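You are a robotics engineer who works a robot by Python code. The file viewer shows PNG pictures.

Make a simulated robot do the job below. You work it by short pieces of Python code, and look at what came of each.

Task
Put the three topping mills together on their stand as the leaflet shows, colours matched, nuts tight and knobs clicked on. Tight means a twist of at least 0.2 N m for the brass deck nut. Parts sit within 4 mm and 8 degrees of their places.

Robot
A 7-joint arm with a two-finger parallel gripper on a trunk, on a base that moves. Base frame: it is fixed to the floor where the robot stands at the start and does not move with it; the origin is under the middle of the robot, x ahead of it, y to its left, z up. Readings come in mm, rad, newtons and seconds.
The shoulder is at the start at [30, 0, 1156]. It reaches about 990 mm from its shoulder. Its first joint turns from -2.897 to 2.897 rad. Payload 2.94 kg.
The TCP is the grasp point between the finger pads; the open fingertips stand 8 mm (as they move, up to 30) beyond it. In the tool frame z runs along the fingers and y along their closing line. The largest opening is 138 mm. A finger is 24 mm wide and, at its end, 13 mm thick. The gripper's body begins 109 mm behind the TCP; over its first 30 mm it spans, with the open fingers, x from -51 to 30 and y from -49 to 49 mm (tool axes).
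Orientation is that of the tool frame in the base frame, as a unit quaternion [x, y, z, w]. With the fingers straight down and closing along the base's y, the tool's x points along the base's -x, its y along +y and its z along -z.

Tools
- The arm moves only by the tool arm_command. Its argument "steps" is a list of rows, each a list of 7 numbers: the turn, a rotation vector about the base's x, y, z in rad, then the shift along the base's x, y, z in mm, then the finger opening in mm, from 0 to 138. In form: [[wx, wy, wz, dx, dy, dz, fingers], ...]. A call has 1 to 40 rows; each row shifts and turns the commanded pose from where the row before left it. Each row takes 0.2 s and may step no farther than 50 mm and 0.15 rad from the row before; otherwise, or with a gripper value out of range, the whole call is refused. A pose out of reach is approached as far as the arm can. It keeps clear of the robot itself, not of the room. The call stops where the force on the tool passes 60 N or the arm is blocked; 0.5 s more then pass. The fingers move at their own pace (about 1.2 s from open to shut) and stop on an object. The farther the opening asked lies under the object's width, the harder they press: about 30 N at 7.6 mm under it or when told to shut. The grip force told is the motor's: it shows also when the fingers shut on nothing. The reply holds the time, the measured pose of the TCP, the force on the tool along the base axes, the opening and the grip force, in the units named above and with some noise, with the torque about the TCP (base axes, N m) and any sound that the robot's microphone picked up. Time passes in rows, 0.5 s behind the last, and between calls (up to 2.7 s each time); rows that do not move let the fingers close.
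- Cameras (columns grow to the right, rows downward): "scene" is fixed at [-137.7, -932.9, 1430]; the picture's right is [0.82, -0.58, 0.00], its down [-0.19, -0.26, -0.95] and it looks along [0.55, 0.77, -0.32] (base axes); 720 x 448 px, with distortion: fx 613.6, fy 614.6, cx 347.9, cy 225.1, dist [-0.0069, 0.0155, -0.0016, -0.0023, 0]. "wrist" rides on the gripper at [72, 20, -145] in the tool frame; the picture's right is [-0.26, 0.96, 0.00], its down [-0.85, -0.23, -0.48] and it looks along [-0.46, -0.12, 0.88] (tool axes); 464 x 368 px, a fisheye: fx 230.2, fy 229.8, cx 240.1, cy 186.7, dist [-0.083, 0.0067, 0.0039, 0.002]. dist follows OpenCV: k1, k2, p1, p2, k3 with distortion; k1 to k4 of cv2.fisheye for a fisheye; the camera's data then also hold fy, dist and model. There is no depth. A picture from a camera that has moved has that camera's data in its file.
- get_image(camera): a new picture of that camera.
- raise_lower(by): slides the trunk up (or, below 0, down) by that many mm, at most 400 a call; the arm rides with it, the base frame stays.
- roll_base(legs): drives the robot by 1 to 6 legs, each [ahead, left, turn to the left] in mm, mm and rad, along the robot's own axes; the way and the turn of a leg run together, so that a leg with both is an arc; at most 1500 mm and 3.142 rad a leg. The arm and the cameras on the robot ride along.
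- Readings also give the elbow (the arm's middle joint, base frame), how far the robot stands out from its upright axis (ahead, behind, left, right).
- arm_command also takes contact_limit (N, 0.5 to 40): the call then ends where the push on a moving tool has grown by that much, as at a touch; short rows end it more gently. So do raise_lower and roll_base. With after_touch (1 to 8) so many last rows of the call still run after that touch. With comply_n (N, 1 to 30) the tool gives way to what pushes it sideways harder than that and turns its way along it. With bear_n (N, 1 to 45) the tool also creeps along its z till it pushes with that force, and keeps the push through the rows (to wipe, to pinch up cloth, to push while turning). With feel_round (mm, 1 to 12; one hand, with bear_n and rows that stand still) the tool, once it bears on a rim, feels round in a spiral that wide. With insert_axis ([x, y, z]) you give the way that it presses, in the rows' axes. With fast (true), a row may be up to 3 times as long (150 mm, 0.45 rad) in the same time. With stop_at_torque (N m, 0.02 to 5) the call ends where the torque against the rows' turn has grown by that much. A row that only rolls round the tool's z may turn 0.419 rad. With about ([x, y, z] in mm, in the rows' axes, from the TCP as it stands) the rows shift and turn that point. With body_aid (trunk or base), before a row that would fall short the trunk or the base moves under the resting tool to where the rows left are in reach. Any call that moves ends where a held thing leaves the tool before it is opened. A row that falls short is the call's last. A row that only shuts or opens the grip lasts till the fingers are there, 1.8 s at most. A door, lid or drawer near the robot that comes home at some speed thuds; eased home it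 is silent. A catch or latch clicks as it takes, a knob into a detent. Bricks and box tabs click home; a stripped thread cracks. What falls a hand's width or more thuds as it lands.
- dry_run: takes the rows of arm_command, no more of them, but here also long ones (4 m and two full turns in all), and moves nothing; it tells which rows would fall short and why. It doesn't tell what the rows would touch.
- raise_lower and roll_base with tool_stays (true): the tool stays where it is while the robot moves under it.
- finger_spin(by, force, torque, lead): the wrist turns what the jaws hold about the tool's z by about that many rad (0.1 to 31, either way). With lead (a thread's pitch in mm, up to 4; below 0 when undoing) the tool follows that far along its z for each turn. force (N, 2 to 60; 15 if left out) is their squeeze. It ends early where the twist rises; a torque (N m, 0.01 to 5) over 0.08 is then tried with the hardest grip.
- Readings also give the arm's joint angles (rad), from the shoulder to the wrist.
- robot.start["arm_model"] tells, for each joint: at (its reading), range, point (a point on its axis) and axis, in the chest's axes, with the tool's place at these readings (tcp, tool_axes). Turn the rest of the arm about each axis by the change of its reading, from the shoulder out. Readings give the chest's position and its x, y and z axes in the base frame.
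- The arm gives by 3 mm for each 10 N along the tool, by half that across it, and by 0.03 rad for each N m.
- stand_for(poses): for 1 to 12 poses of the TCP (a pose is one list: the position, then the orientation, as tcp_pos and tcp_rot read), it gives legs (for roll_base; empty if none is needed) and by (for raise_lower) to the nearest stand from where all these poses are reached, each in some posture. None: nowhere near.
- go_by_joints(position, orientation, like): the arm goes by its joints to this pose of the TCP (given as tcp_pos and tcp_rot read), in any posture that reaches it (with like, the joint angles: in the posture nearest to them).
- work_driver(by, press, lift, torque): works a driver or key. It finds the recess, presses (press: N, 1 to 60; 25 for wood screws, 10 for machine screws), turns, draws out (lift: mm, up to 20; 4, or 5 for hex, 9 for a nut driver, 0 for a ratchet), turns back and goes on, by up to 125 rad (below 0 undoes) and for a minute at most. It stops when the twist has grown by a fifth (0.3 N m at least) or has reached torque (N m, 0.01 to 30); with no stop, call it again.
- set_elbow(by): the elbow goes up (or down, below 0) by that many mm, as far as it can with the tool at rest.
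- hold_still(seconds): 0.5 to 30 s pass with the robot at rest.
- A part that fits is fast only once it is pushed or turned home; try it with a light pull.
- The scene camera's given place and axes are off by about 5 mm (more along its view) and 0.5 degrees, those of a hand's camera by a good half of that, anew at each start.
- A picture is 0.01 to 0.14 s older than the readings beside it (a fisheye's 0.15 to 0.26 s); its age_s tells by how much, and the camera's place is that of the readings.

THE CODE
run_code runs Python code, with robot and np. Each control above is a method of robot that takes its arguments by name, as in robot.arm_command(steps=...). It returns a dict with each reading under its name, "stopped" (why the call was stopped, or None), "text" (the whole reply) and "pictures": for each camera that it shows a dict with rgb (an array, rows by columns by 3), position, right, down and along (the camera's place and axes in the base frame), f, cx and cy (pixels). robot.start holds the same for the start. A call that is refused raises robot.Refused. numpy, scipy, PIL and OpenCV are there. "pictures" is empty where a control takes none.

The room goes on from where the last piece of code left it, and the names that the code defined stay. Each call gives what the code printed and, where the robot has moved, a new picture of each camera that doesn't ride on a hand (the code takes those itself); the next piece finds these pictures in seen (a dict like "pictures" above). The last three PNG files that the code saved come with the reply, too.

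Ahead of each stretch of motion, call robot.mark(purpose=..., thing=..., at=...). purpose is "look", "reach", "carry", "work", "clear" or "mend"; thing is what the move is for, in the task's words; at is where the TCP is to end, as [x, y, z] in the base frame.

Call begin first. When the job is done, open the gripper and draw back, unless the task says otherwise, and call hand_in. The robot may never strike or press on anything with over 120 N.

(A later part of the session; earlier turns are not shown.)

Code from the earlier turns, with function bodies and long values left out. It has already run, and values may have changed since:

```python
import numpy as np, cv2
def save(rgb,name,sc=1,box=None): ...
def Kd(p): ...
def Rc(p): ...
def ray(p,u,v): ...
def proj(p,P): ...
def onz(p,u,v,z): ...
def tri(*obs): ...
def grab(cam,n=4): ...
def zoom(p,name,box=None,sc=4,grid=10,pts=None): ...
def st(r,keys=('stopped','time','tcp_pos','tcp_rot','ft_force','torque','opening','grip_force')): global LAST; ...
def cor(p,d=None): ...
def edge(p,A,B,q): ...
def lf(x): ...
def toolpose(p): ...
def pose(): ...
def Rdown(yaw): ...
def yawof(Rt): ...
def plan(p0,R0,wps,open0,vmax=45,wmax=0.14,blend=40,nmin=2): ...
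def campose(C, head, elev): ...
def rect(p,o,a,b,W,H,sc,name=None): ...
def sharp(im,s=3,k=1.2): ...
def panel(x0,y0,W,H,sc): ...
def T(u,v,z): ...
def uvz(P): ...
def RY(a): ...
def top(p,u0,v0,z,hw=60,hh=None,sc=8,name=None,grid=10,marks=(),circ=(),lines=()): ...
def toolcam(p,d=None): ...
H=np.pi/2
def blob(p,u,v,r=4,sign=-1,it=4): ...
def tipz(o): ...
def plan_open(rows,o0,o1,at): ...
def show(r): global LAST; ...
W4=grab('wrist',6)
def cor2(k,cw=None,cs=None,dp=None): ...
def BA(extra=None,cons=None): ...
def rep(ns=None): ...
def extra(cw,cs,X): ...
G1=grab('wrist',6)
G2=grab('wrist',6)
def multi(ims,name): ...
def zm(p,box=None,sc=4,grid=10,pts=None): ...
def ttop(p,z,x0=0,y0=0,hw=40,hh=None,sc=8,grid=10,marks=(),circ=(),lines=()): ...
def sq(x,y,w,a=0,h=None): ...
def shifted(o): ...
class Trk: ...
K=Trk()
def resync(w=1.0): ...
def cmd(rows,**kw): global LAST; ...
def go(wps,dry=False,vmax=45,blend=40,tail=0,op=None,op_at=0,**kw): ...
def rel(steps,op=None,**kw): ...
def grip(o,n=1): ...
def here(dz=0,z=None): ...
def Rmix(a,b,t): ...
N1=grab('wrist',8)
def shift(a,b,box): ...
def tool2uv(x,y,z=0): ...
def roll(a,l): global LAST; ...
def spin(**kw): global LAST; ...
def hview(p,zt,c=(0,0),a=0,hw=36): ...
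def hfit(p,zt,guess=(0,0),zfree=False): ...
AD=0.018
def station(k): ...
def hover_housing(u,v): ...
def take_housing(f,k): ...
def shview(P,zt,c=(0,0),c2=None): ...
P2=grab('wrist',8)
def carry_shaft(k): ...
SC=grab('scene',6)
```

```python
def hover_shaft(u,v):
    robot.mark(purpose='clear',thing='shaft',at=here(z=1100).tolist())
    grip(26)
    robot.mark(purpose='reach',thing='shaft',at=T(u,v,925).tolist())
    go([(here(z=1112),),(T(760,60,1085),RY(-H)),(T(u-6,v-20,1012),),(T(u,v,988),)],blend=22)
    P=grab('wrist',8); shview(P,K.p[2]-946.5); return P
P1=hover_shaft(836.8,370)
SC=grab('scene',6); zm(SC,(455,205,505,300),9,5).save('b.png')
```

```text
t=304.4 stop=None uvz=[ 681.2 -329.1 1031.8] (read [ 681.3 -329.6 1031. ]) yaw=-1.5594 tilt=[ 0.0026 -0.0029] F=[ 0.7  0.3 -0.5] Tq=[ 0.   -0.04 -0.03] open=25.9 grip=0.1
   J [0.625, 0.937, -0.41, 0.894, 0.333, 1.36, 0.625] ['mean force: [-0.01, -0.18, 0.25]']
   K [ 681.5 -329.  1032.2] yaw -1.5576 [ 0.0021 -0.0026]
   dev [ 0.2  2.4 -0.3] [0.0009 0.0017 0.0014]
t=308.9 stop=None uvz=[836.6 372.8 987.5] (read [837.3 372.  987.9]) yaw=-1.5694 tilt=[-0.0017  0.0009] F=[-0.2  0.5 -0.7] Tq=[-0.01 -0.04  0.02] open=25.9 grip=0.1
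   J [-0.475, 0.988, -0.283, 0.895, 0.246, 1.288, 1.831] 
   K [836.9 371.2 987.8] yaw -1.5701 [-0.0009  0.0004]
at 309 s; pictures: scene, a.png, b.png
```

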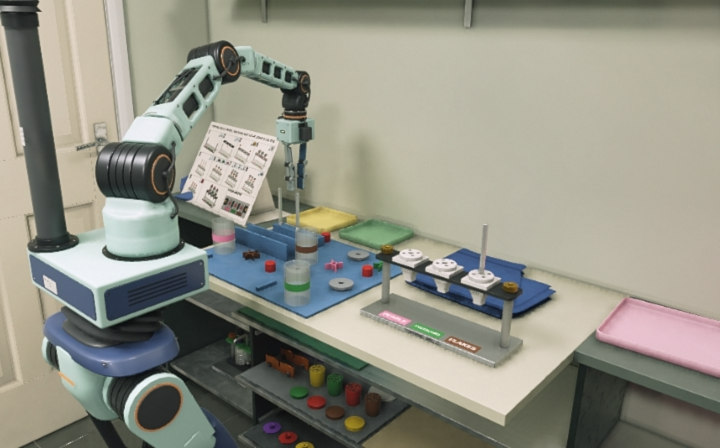

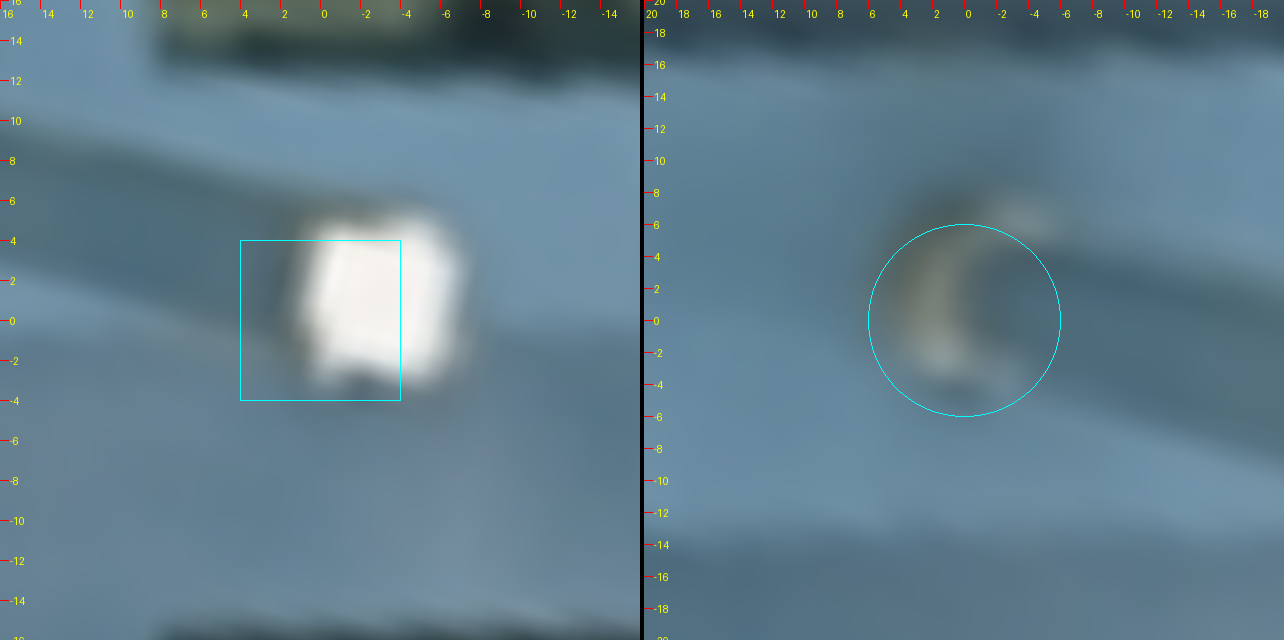

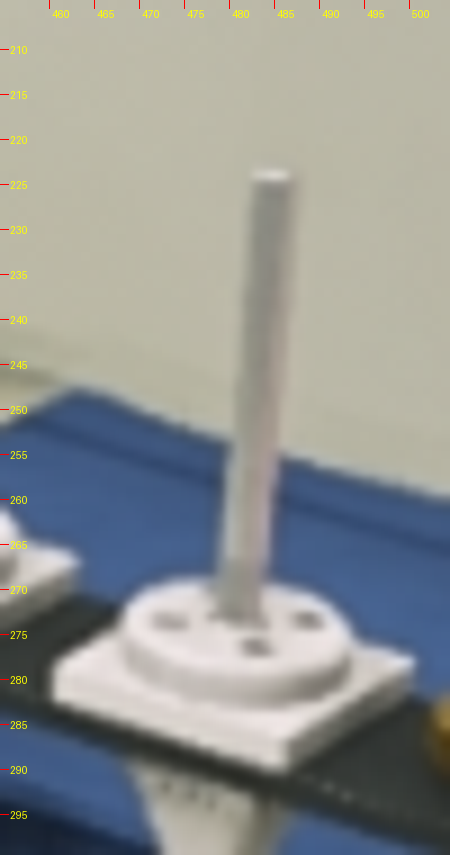

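```python
def take_shaft(x,y):
    d=tool2uv(x,y)
    go([(K.p+T(d[0],d[1],-12),),(K.p+T(d[0],d[1],925-K.p[2]),)],vmax=25,blend=5)
    r=grip(0,2); assert 6<r['opening']<10
    P=grab('wrist',8)
    multi([ttop(P,K.p[2]-946.5,0,0,16,16,14,2,lines=[sq(0,0,8)]),ttop(P,K.p[2]-838.5,0,0,20,20,11,2,circ=[(0,0,6)])],'c.png')
take_shaft(-2.2,1.4)
P3,SC=carry_shaft(0)
```

```text
dev [-0.8 -1.1  0.2] [ 0.0025  0.0022 -0.0001]
t=310.2 stop=None uvz=[837.4 368.1 925.3] (read [837.5 367.8 925. ]) yaw=-1.5702 tilt=[-0.003  0.003] F=[-0.4  0.7 -0.2] Tq=[0.   0.01 0.  ] open=25.9 grip=0.0
   J [-0.468, 1.058, -0.271, 0.948, 0.258, 1.168, 1.812] 
   K [838.  368.7 925.1] yaw -1.5701 [-0.0016  0.0013]
t=311.2 stop=None uvz=[837.4 368.1 925.6] (read [837.5 367.7 925.3]) yaw=-1.5701 tilt=[-0.0023  0.0033] F=[-0.3 -0.3 -0.5] Tq=[0.03 0.   0.01] open=8.0 grip=29.9
   J [-0.468, 1.056, -0.271, 0.948, 0.258, 1.166, 1.812] ['mean force: [0.28, -0.12, 0.01]']
   K [838.  368.7 925.1] yaw -1.5701 [-0.0016  0.0013]
   dev [-0.1 -1.5 -1.1] [-0.0032 -0.0023  0.0053]
t=315.5 stop=None uvz=[ 679.9 -244.3 1082.5] (read [ 679.2 -245.8 1083.4]) yaw=-1.5475 tilt=[ 0.0023 -0.0032] F=[-0.3  0.4 -1.3] Tq=[-0.   -0.02  0.01] open=8.0 grip=30.2
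   J [0.459, 0.696, -0.426, 1.185, 0.274, 1.311, 0.7] 
   K [ 679.6 -244.  1083.7] yaw -1.5515 [ 0.0006 -0.0008]
at 315 s; pictures: scene, c.png, a.png, b.png
```

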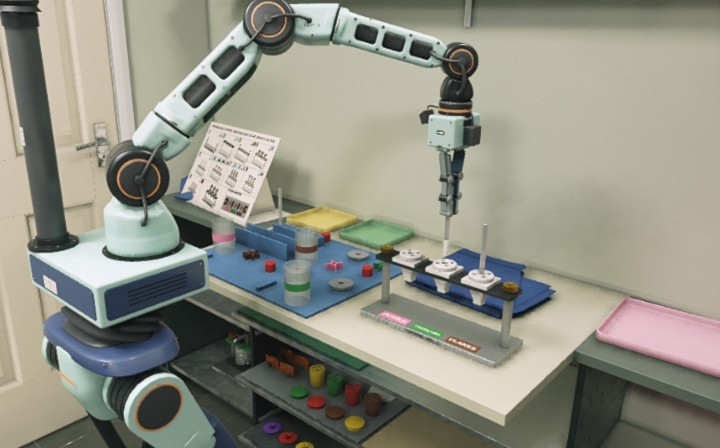

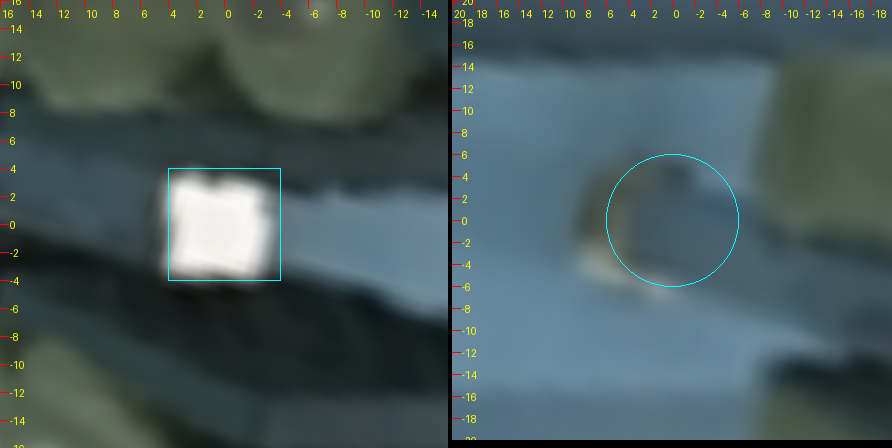

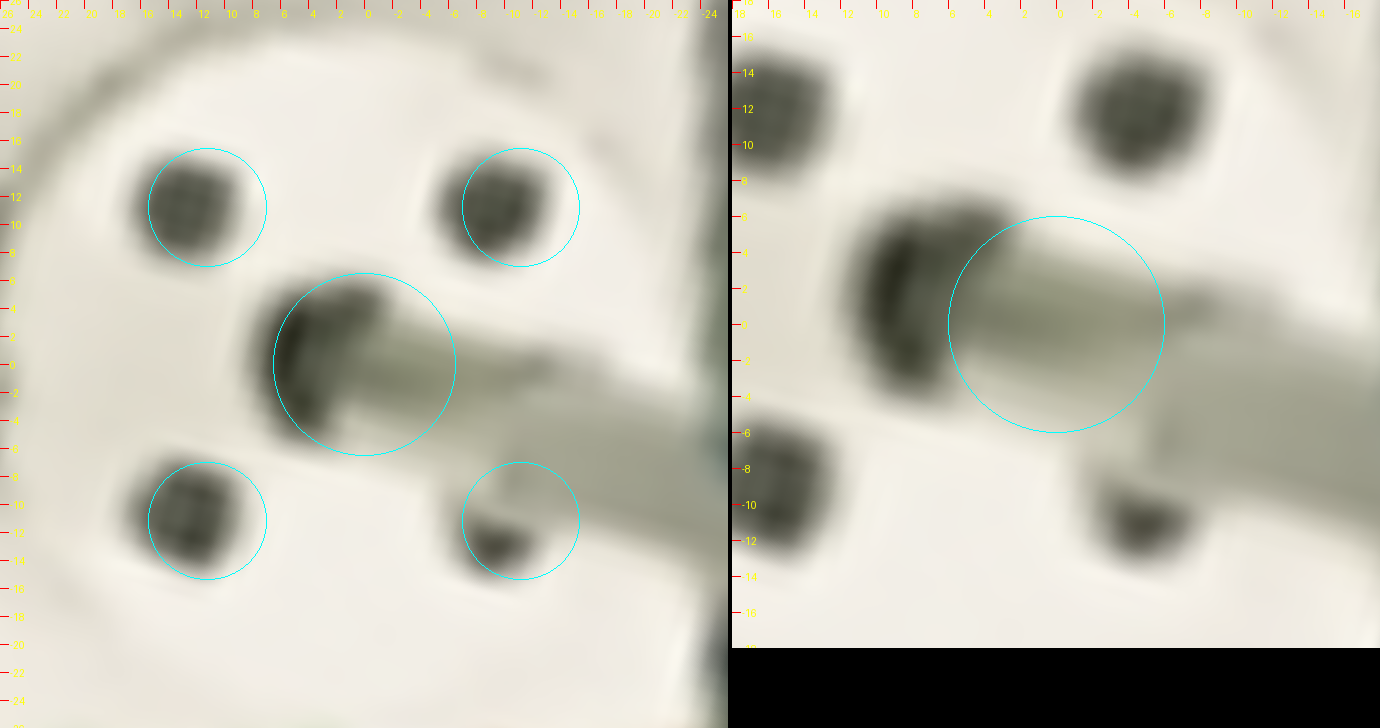

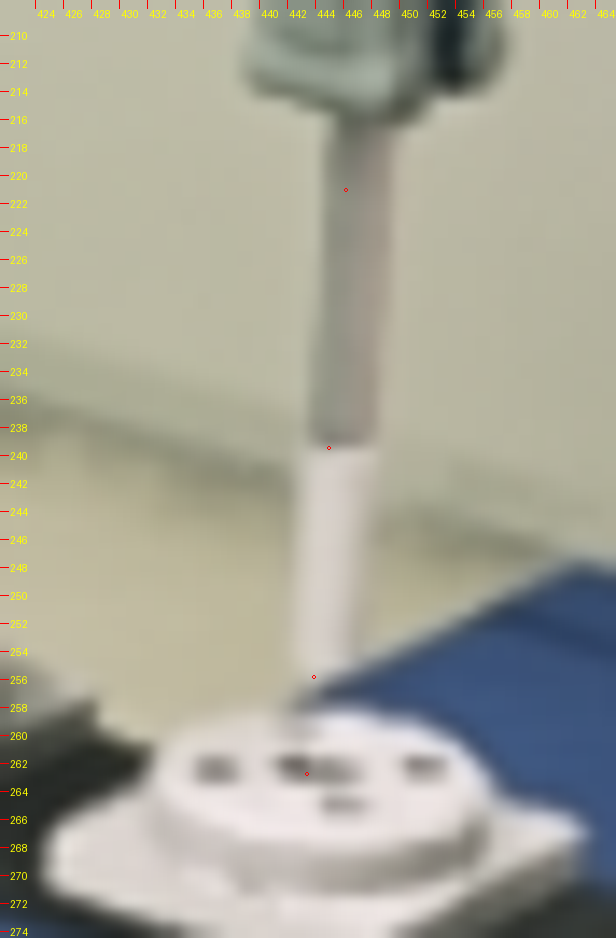

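```python
rel([(1.1,0.8,-6),(0,0,-6),(0,0,-3),(0,0,-3),(0,0,-3)]+[(0,0,-5)]*6+[(0,0,-2)]*4,contact_limit=5)
SC=grab('scene',6); zm(SC,(415,205,505,300),8,5).save('b.png')
```

```text
t=319.0 stop=stopped in row 15: the force on the tool changed by as much as was asked; the commanded pose now lies on the row's line, as far along as the tool got uvz=[ 680.4 -241.8 1033.1] (read [ 680.3 -243.6 1032.6]) yaw=-1.5502 tilt=[ 0.0035 -0.0067] F=[-0.1  0.2  1.5] Tq=[-0.04 -0.03  0.03] open=8.0 grip=30.4
   J [0.454, 0.737, -0.412, 1.269, 0.29, 1.19, 0.689] ["stopped in row 15: the force on the tool changed by as much as was asked; the commanded pose now lies on the row's line, as far along as the tool got"]
   K [ 680.3 -242.7 1032.9] yaw -1.5502 [ 0.0035 -0.0067]
at 319 s; pictures: scene, b.png
```

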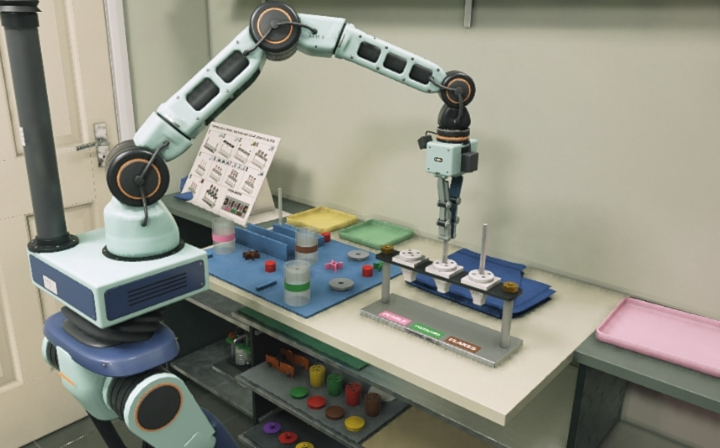

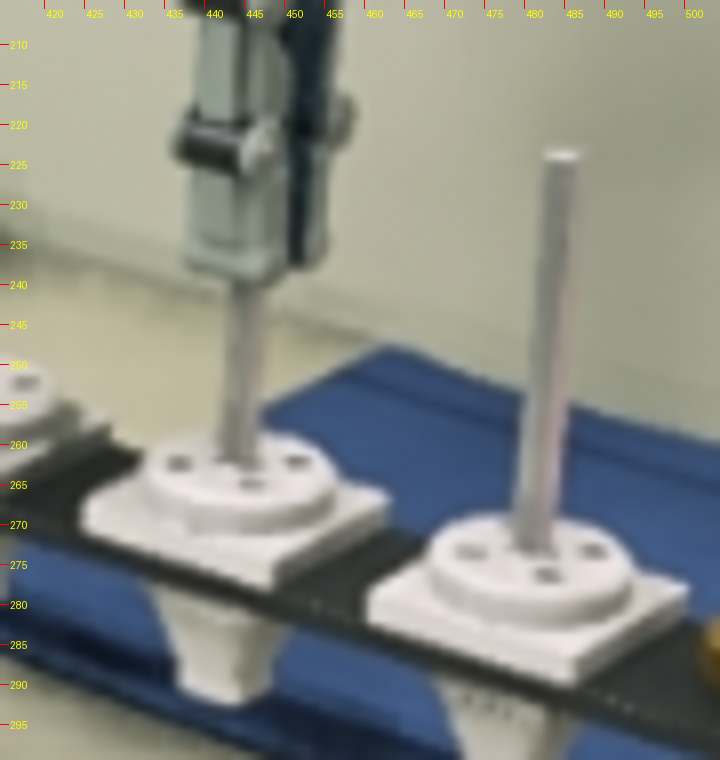

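```python
P1=hover_shaft(836.5,445.2)
```

```text
t=319.5 stop=None uvz=[ 681.5 -242.3 1031.4] (read [ 680.2 -243.4 1032.6]) yaw=-1.5502 tilt=[-0.0019  0.002 ] F=[-1.   0.4  0. ] Tq=[ 0.03 -0.01 -0.01] open=26.2 grip=0.0
   J [0.457, 0.744, -0.41, 1.255, 0.29, 1.204, 0.689] ['mean force: [0.26, -0.11, 0.38]']
   K [ 680.3 -242.7 1032.9] yaw -1.5502 [ 0.0035 -0.0067]
   dev [-1.4  0.  -2. ] [ 0.0065  0.0036 -0.0005]
t=323.9 stop=None uvz=[835.6 446.4 986.8] (read [834.6 444.1 985.2]) yaw=-1.5713 tilt=[-0.0036  0.0065] F=[-0.6 -0.1  0. ] Tq=[ 0.01 -0.02  0.  ] open=26.2 grip=0.0
   J [-0.529, 1.134, -0.26, 0.604, 0.244, 1.421, 1.963] 
   K [835.8 445.2 987. ] yaw -1.571 [-0.0018  0.0033]
at 324 s; pictures: scene, a.png
```

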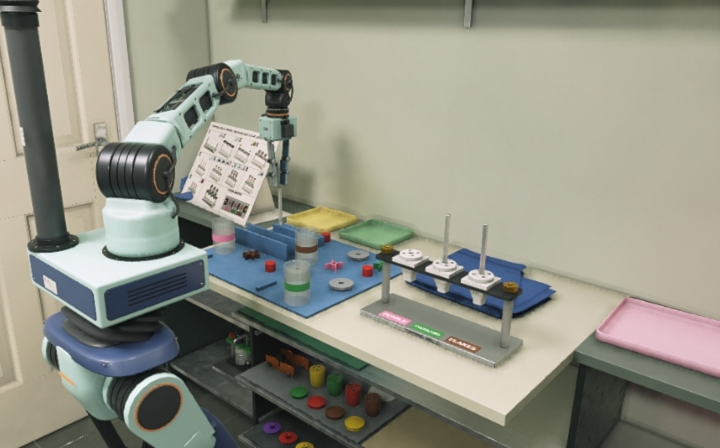

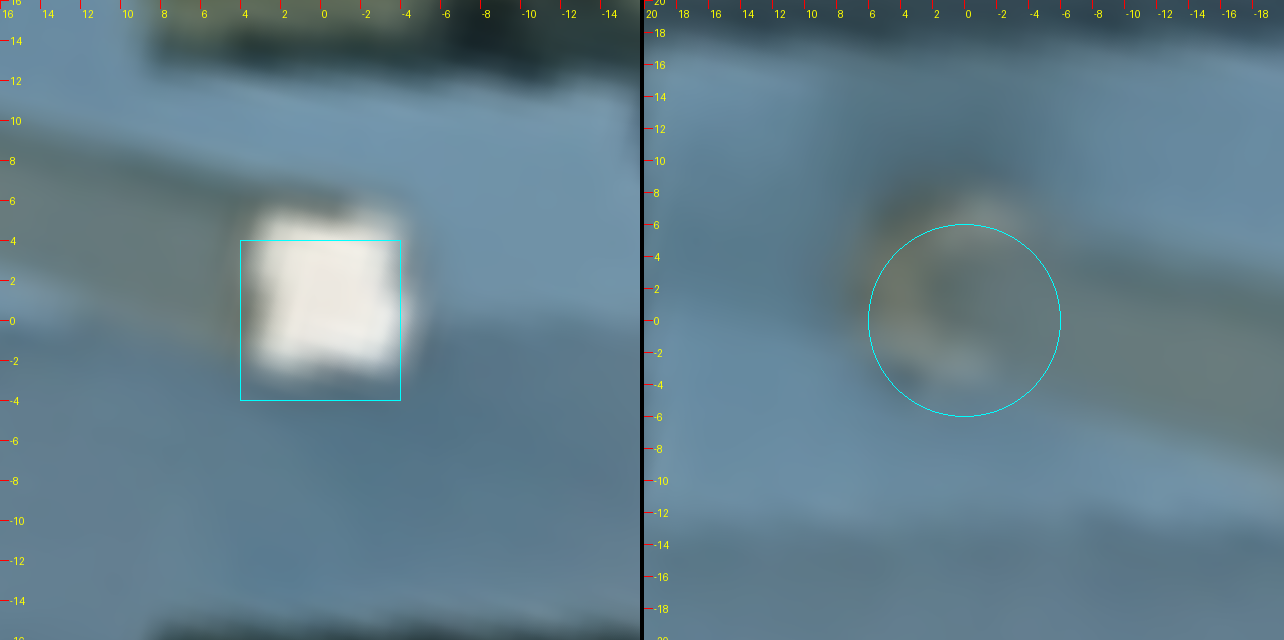

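```python
def carry_shaft(k,zl=1005):
    s=station(k); robot.mark(purpose='carry',thing='shaft',at=T(*s,1033).tolist())
    go([(here(z=zl),),(T(745,90,1100),RY(-H+AD)),(T(s[0]+3,s[1]+25,1100),),(T(s[0],s[1],1084),)],blend=30)
    P=grab('wrist',8); SC=grab('scene',8); zt=K.p[2]-948.5
    multi([ttop(P,zt,0,0,26,26,14,2,circ=[(i*11.2,j*11.2,4.2) for i in(-1,1) for j in(-1,1)]+[(0,0,6.5)]),ttop(P,120,0,0,18,18,18,2,circ=[(0,0,6)])],'a.png')
    c=cor(SC); q=proj(c,T(*s,970))[0]
    zm(SC,(q[0]-22,q[1]-45,q[0]+22,q[1]+22),14,2,pts=proj(c,[T(*s,z) for z in (948.5,964,1000,1040)])).save('b.png')
    return P,SC
take_shaft(0,1.7)
P3,SC=carry_shaft(1)
```

```text
dev [ 1.   0.2 -0.7] [ 0.0059 -0.0019  0.0019]
t=325.4 stop=None uvz=[839.  445.3 924. ] (read [838.  445.4 924.5]) yaw=-1.5691 tilt=[0.0001 0.0091] F=[-0.3  0.5 -0.2] Tq=[ 0.01 -0.    0.  ] open=26.2 grip=0.0
   J [-0.529, 1.197, -0.251, 0.658, 0.25, 1.304, 1.953] 
   K [837.8 445.3 924.8] yaw -1.5704 [-0.0012  0.0052]
t=326.3 stop=None uvz=[838.8 445.3 923.9] (read [837.9 445.4 924.4]) yaw=-1.5691 tilt=[-0.0011  0.0089] F=[ 0.7  0.3 -0.3] Tq=[ 0.01  0.03 -0.01] open=7.9 grip=29.9
   J [-0.529, 1.197, -0.251, 0.658, 0.25, 1.304, 1.953] ['mean force: [-0.31, 0.01, -0.01]']
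   K [837.8 445.3 924.8] yaw -1.5704 [-0.0012  0.0052]
   dev [-1.9 -0.5  0.5] [-0.0039  0.0047  0.0014]
t=330.3 stop=None uvz=[ 676.1 -158.6 1085. ] (read [ 676.4 -159.6 1084. ]) yaw=-1.5514 tilt=[-0.0047 -0.0039] F=[-0.1 -0.2 -0.2] Tq=[ 0.01 -0.02  0.03] open=7.9 grip=29.8
   J [0.288, 0.543, -0.429, 1.436, 0.227, 1.213, 0.824] 
   K [ 677.6 -158.7 1084.1] yaw -1.5524 [-0.0012 -0.001 ]
at 330 s; pictures: scene, c.png, a.png, b.png
```

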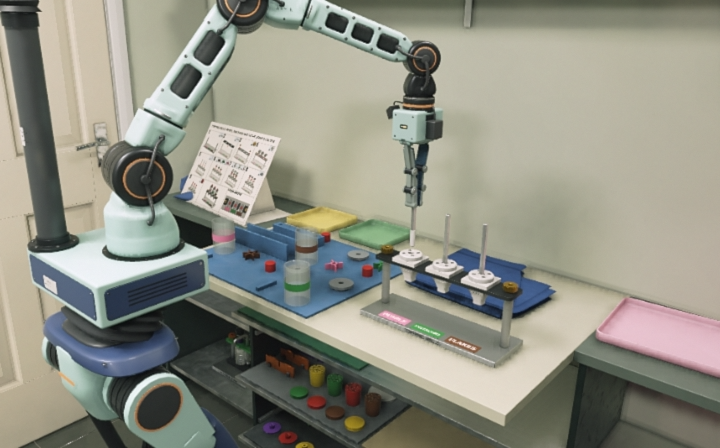

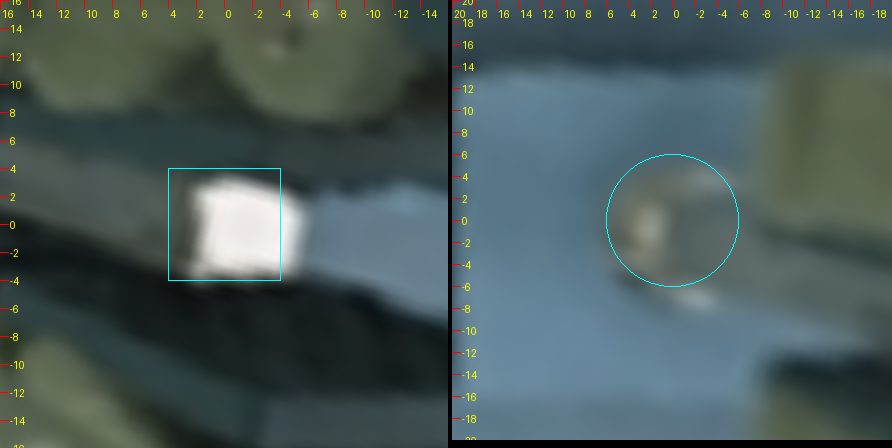

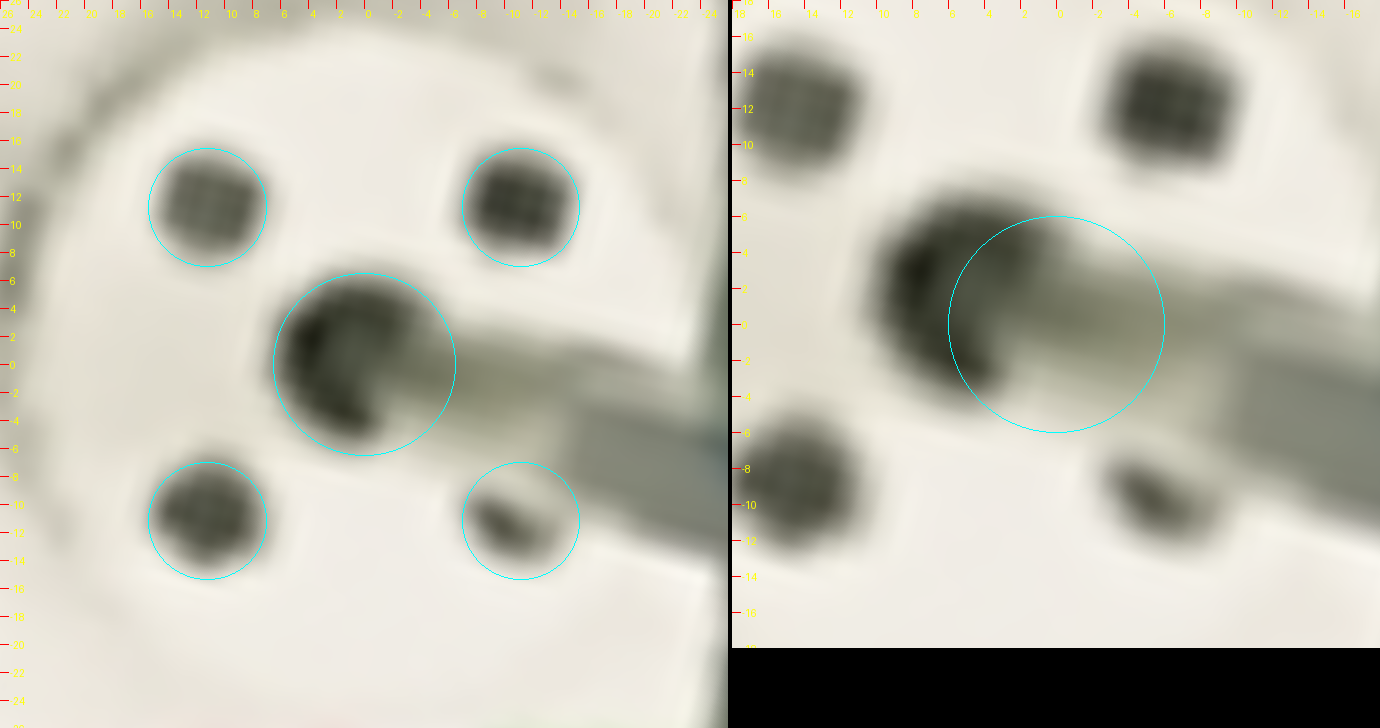

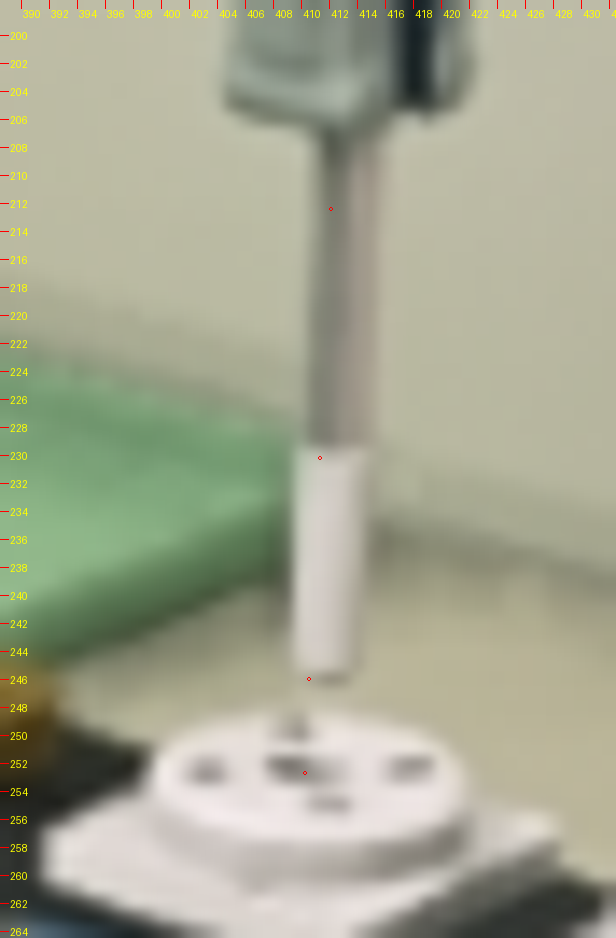

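```python
rel([(0.9,2.6,-6),(0,0,-6),(0,0,-3),(0,0,-3),(0,0,-3)]+[(0,0,-5)]*6+[(0,0,-2)]*4,contact_limit=5)
SC=grab('scene',6); zm(SC,(385,195,505,300),7,5).save('b.png')
multi([top(G1,644.5,349,822,30,30,7.7,grid=10),top(G2,745.7,135.5,821,30,30,7.7,grid=10),top(G2,835,45,821,30,30,7.7,grid=10)],'a.png')
multi([top(W4,644.5,349,822,30,30,7.7,grid=10),top(N1,745.7,135.5,821,30,30,7.7,grid=10),top(N1,835,45,821,30,30,7.7,grid=10)],'c.png')
```

```text
t=333.8 stop=stopped in row 14: the force on the tool changed by as much as was asked; the commanded pose now lies on the row's line, as far along as the tool got uvz=[ 678.5 -156.7 1031.8] (read [ 678.9 -158.8 1031.7]) yaw=-1.5517 tilt=[-0.0041 -0.0062] F=[-0.  -1.1  0.6] Tq=[ 0.01  0.02 -0.01] open=7.9 grip=29.9
   J [0.29, 0.595, -0.412, 1.51, 0.25, 1.089, 0.81] ["stopped in row 14: the force on the tool changed by as much as was asked; the commanded pose now lies on the row's line, as far along as the tool got"]
   K [ 678.7 -157.7 1031.8] yaw -1.5517 [-0.0041 -0.0062]
at 334 s; pictures: scene, b.png, a.png, c.png
```

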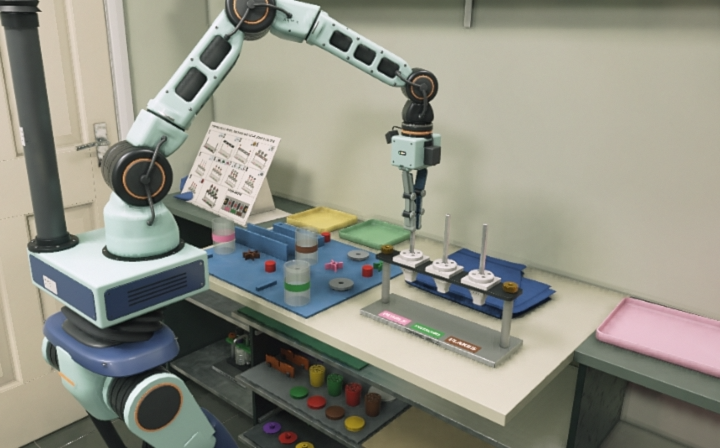

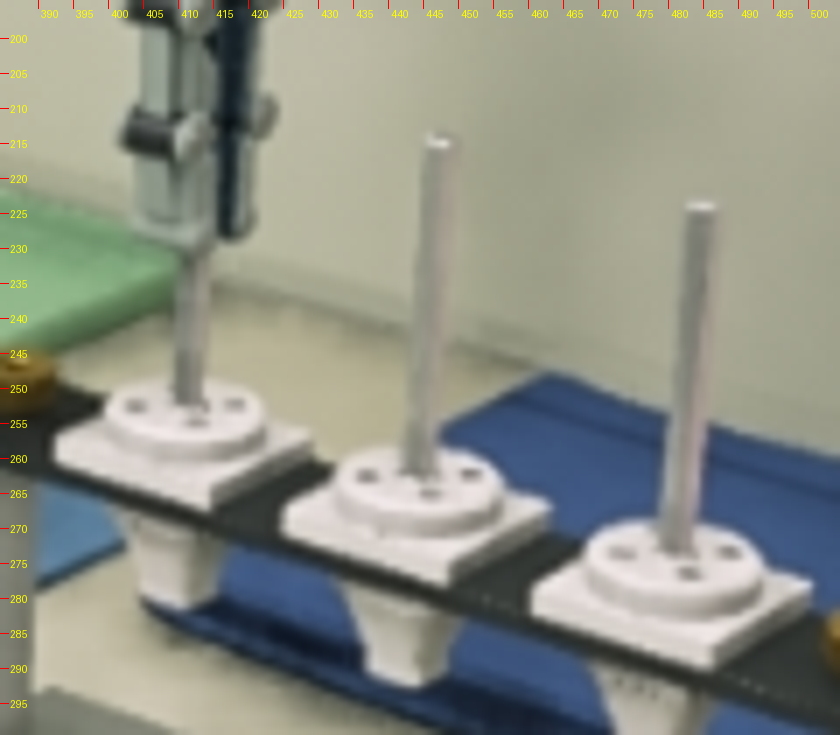

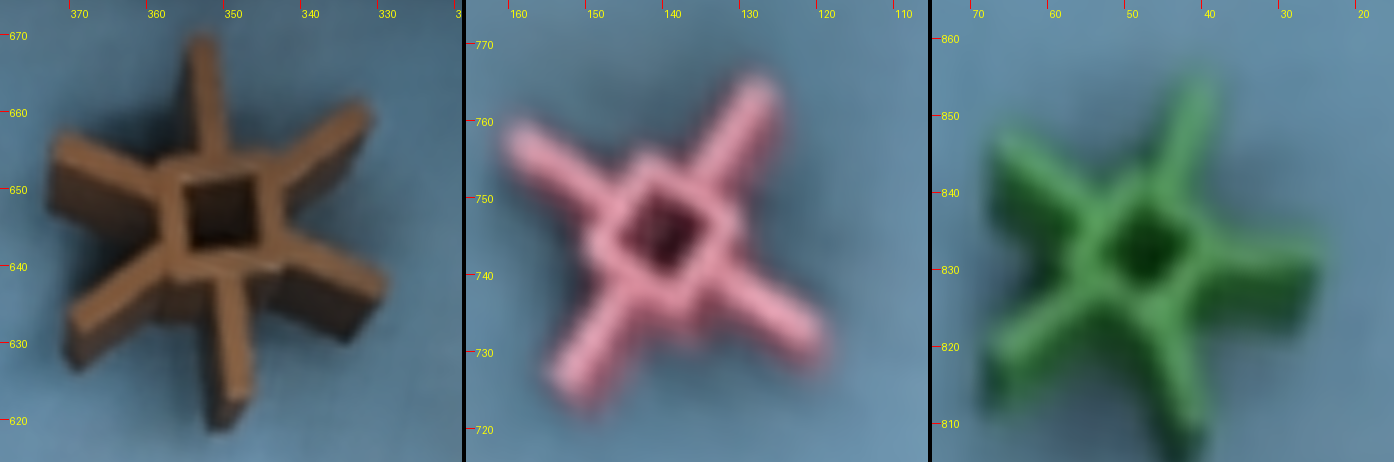

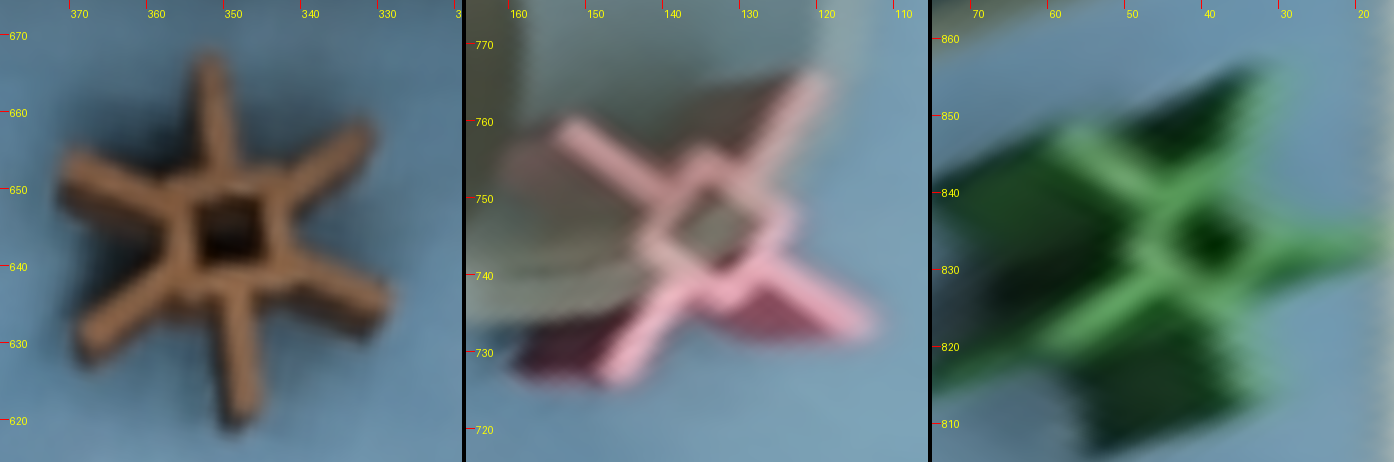

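```python
robot.mark(purpose='clear',thing='shaft',at=here(z=1100).tolist())
grip(26)
robot.mark(purpose='reach',thing='brown wheel',at=T(645,349.5,835.5).tolist())
aB=np.radians(-24)
go([(here(z=1112),),(T(660,120,1060),RY(-0.9)),(T(646,335,950),RY(aB)),(T(645,349.5,872),)],blend=22,op=60,op_at=5)
P1=grab('wrist',8)
show(robot.hold_still(seconds=0.5))
P1b=grab('wrist',8)
print(shift(P1,P1b,(200,110,275,160)))
multi([ttop(P,K.p[2]-821,0,0,30,30,11,5,circ=[(0,0,23.5)]) for P in (P1,P1b)],'a.png')
```

```text
t=334.6 stop=None uvz=[ 678.7 -155.7 1032.3] (read [ 678.9 -158.8 1031.7]) yaw=-1.5499 tilt=[0.0018 0.0024] F=[-0.3  0.4 -0.5] Tq=[-0.03  0.02  0.01] open=25.8 grip=0.1
   J [0.295, 0.593, -0.41, 1.513, 0.257, 1.086, 0.803] ['mean force: [-0.25, -0.29, -0.2]']
   K [ 678.7 -157.7 1031.8] yaw -1.5517 [-0.0041 -0.0062]
   dev [ 1.3  1.9 -2.5] [ 0.007   0.0035 -0.0072]
t=338.5 stop=None uvz=[646.1 352.1 869.1] (read [646.6 350.8 870. ]) yaw=-0.4261 tilt=[-0.0034  0.007 ] F=[ 0.8 -0.1 -0.5] Tq=[-0.01 -0.02  0.  ] open=59.9 grip=0.0
   J [-0.456, 0.689, -0.002, 1.854, 0.014, 0.6, 0.883] 
   K [645.7 350.5 870.8] yaw -0.4225 [-0.0017  0.0035]
t=339.0 stop=None uvz=[646.2 351.8 869.5] (read [646.7 350.6 870.3]) yaw=-0.4261 tilt=[-0.0026  0.008 ] F=[ 0.1  0.1 -0.3] Tq=[-0.   -0.01  0.01] open=59.9 grip=0.1
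   J [-0.456, 0.688, -0.002, 1.855, 0.014, 0.6, 0.883] ['mean force: [0.07, -0.57, 0.15]']
(array([-0.35,  0.02], dtype=float32), 0.982)
at 339 s; pictures: scene, a.png
```

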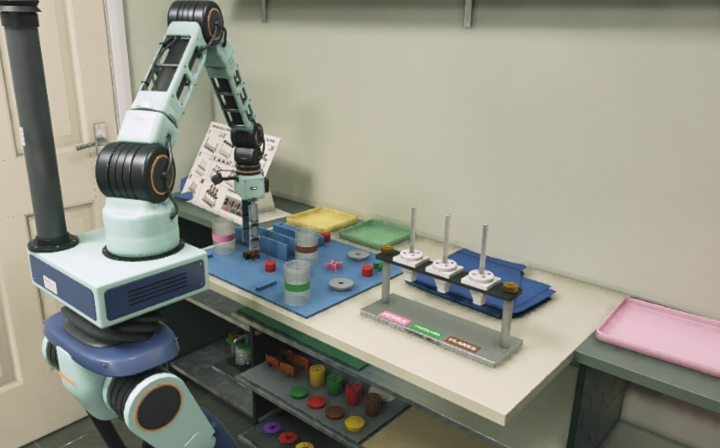

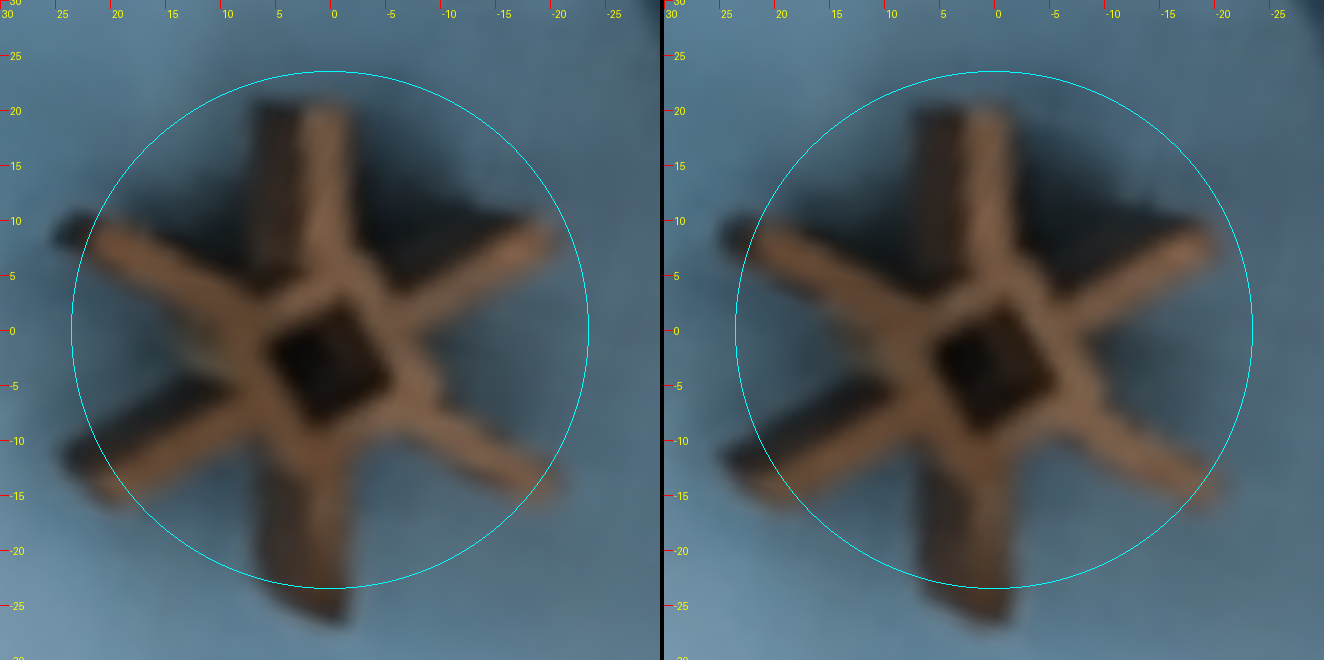

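```python
d=tool2uv(0.3,-2.9)
rel([(d[0],d[1],-10),(0,0,-15),(0,0,836-K.p[2]+25)],contact_limit=6)
grip(37,2)
P2=grab('wrist',8)
def star(n,x,y,a,r=23.5,t=3.8):
    L=[]
    for i in range(n):
        b=a+2*np.pi*i/n; c,s=np.cos(b),np.sin(b)
        L.append([(x+c*l-s*w,y+s*l+c*w) for l,w in [(9,t/2),(r,t/2),(r,-t/2),(9,-t/2)]])
    return L+[sq(x,y,9.3,a),sq(x,y,15.5,a)]
ttop(P2,15,0,0,30,30,16,5,lines=star(6,0,-0.3,np.radians(30))).save('a.png')
```

```text
t=340.9 stop=None uvz=[642.8 348.3 836.4] (read [643.6 346.9 837.9]) yaw=-0.4239 tilt=[-0.0039  0.0055] F=[-1.1 -0.2  2.4] Tq=[-0.08  0.02 -0.04] open=59.9 grip=0.1
   J [-0.452, 0.754, -0.003, 1.864, 0.014, 0.525, 0.878] 
   K [644.2 347.9 836. ] yaw -0.4225 [-0.0017  0.0035]
t=341.8 stop=None uvz=[643.8 347.2 837.7] (read [642.8 346.7 838.8]) yaw=-0.4275 tilt=[-0.005   0.0018] F=[-0.2 -2.1  4.6] Tq=[-0.09 -0.    0.  ] open=47.0 grip=27.0
   J [-0.456, 0.752, -0.005, 1.864, 0.014, 0.527, 0.88] ['mean force: [0.12, -0.95, 4.27]']
   K [644.2 347.9 836. ] yaw -0.4225 [-0.0017  0.0035]
at 342 s; pictures: scene, a.png
```

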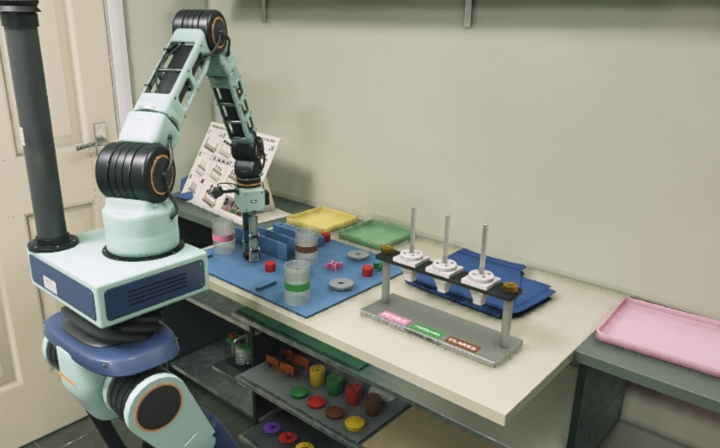

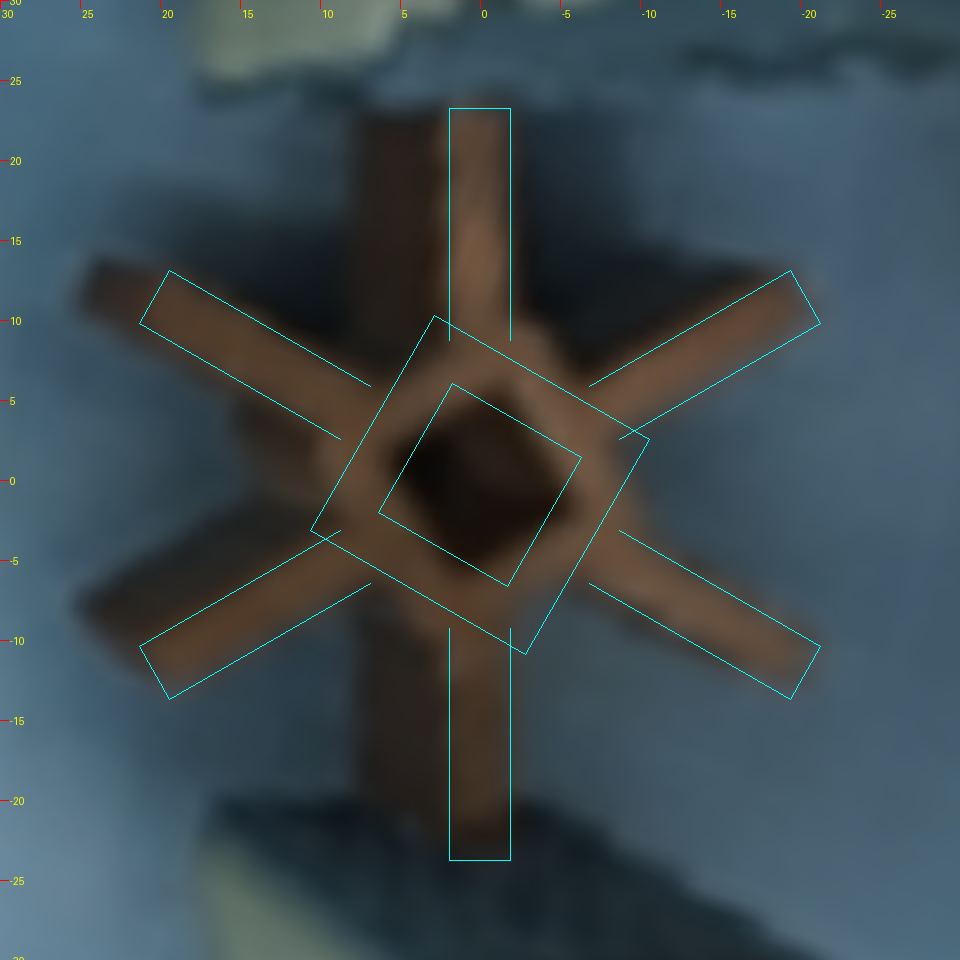

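```python
def shafttop(P,zt,g,r=7):
    c=toolcam(P); uv=proj(c,[g[0],g[1],zt])[0]; b=blob(P,*uv,r,1,it=6); return onz(c,*b,zt)[:2].round(2),b
def carry_wheel(k,a,name,off=(0,0),zl=960,z=1112):
    s=station(k); robot.mark(purpose='carry',thing=name,at=T(*s,979).tolist())
    o=uvz(RY(a)@np.array([off[0],off[1],0]))
    u0,v0,_=uvz(K.p)
    go([(here(z=zl),),(T(0.5*(u0+s[0]),min(v0-40,0.5*v0-40),1095),RY(a)),(T(s[0]-o[0],s[1]-o[1]+30,z+8),),(T(s[0]-o[0],s[1]-o[1],z),)],blend=30,tail=1)
    P=grab('wrist',10); SC=grab('scene',10); return P,SC
P3,SC=carry_wheel(-1,np.radians(-29),'brown wheel',off=(2,0))
zt=K.p[2]-1054
multi([ttop(P3,zt,0,0,20,20,17,2,lines=[sq(2,0,8,np.radians(-30))]),ttop(P3,15.5,0,0,26,26,13,2,lines=star(6,0.2,-0.2,np.radians(-30)))],'a.png')
multi([zm(P3,None,2,20),zm(SC,(462,180,512,240),9,5)],'b.png')
```

```text
dev [-1.  -0.6  0.6] [ 0.0028  0.0045 -0.0011]
t=346.5 stop=None uvz=[ 682.4 -330.1 1114.3] (read [ 681.4 -330.3 1110.9]) yaw=-0.5072 tilt=[-0.0045  0.0028] F=[-0.8  0.6 -0.1] Tq=[0.05 0.02 0.02] open=47.0 grip=26.3
   J [0.71, 0.925, -0.271, 0.649, 0.215, 1.59, -0.353] 
   K [ 682.6 -329.8 1112.2] yaw -0.5065 [-0.0015  0.0009]
at 347 s; pictures: scene, a.png, b.png
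```

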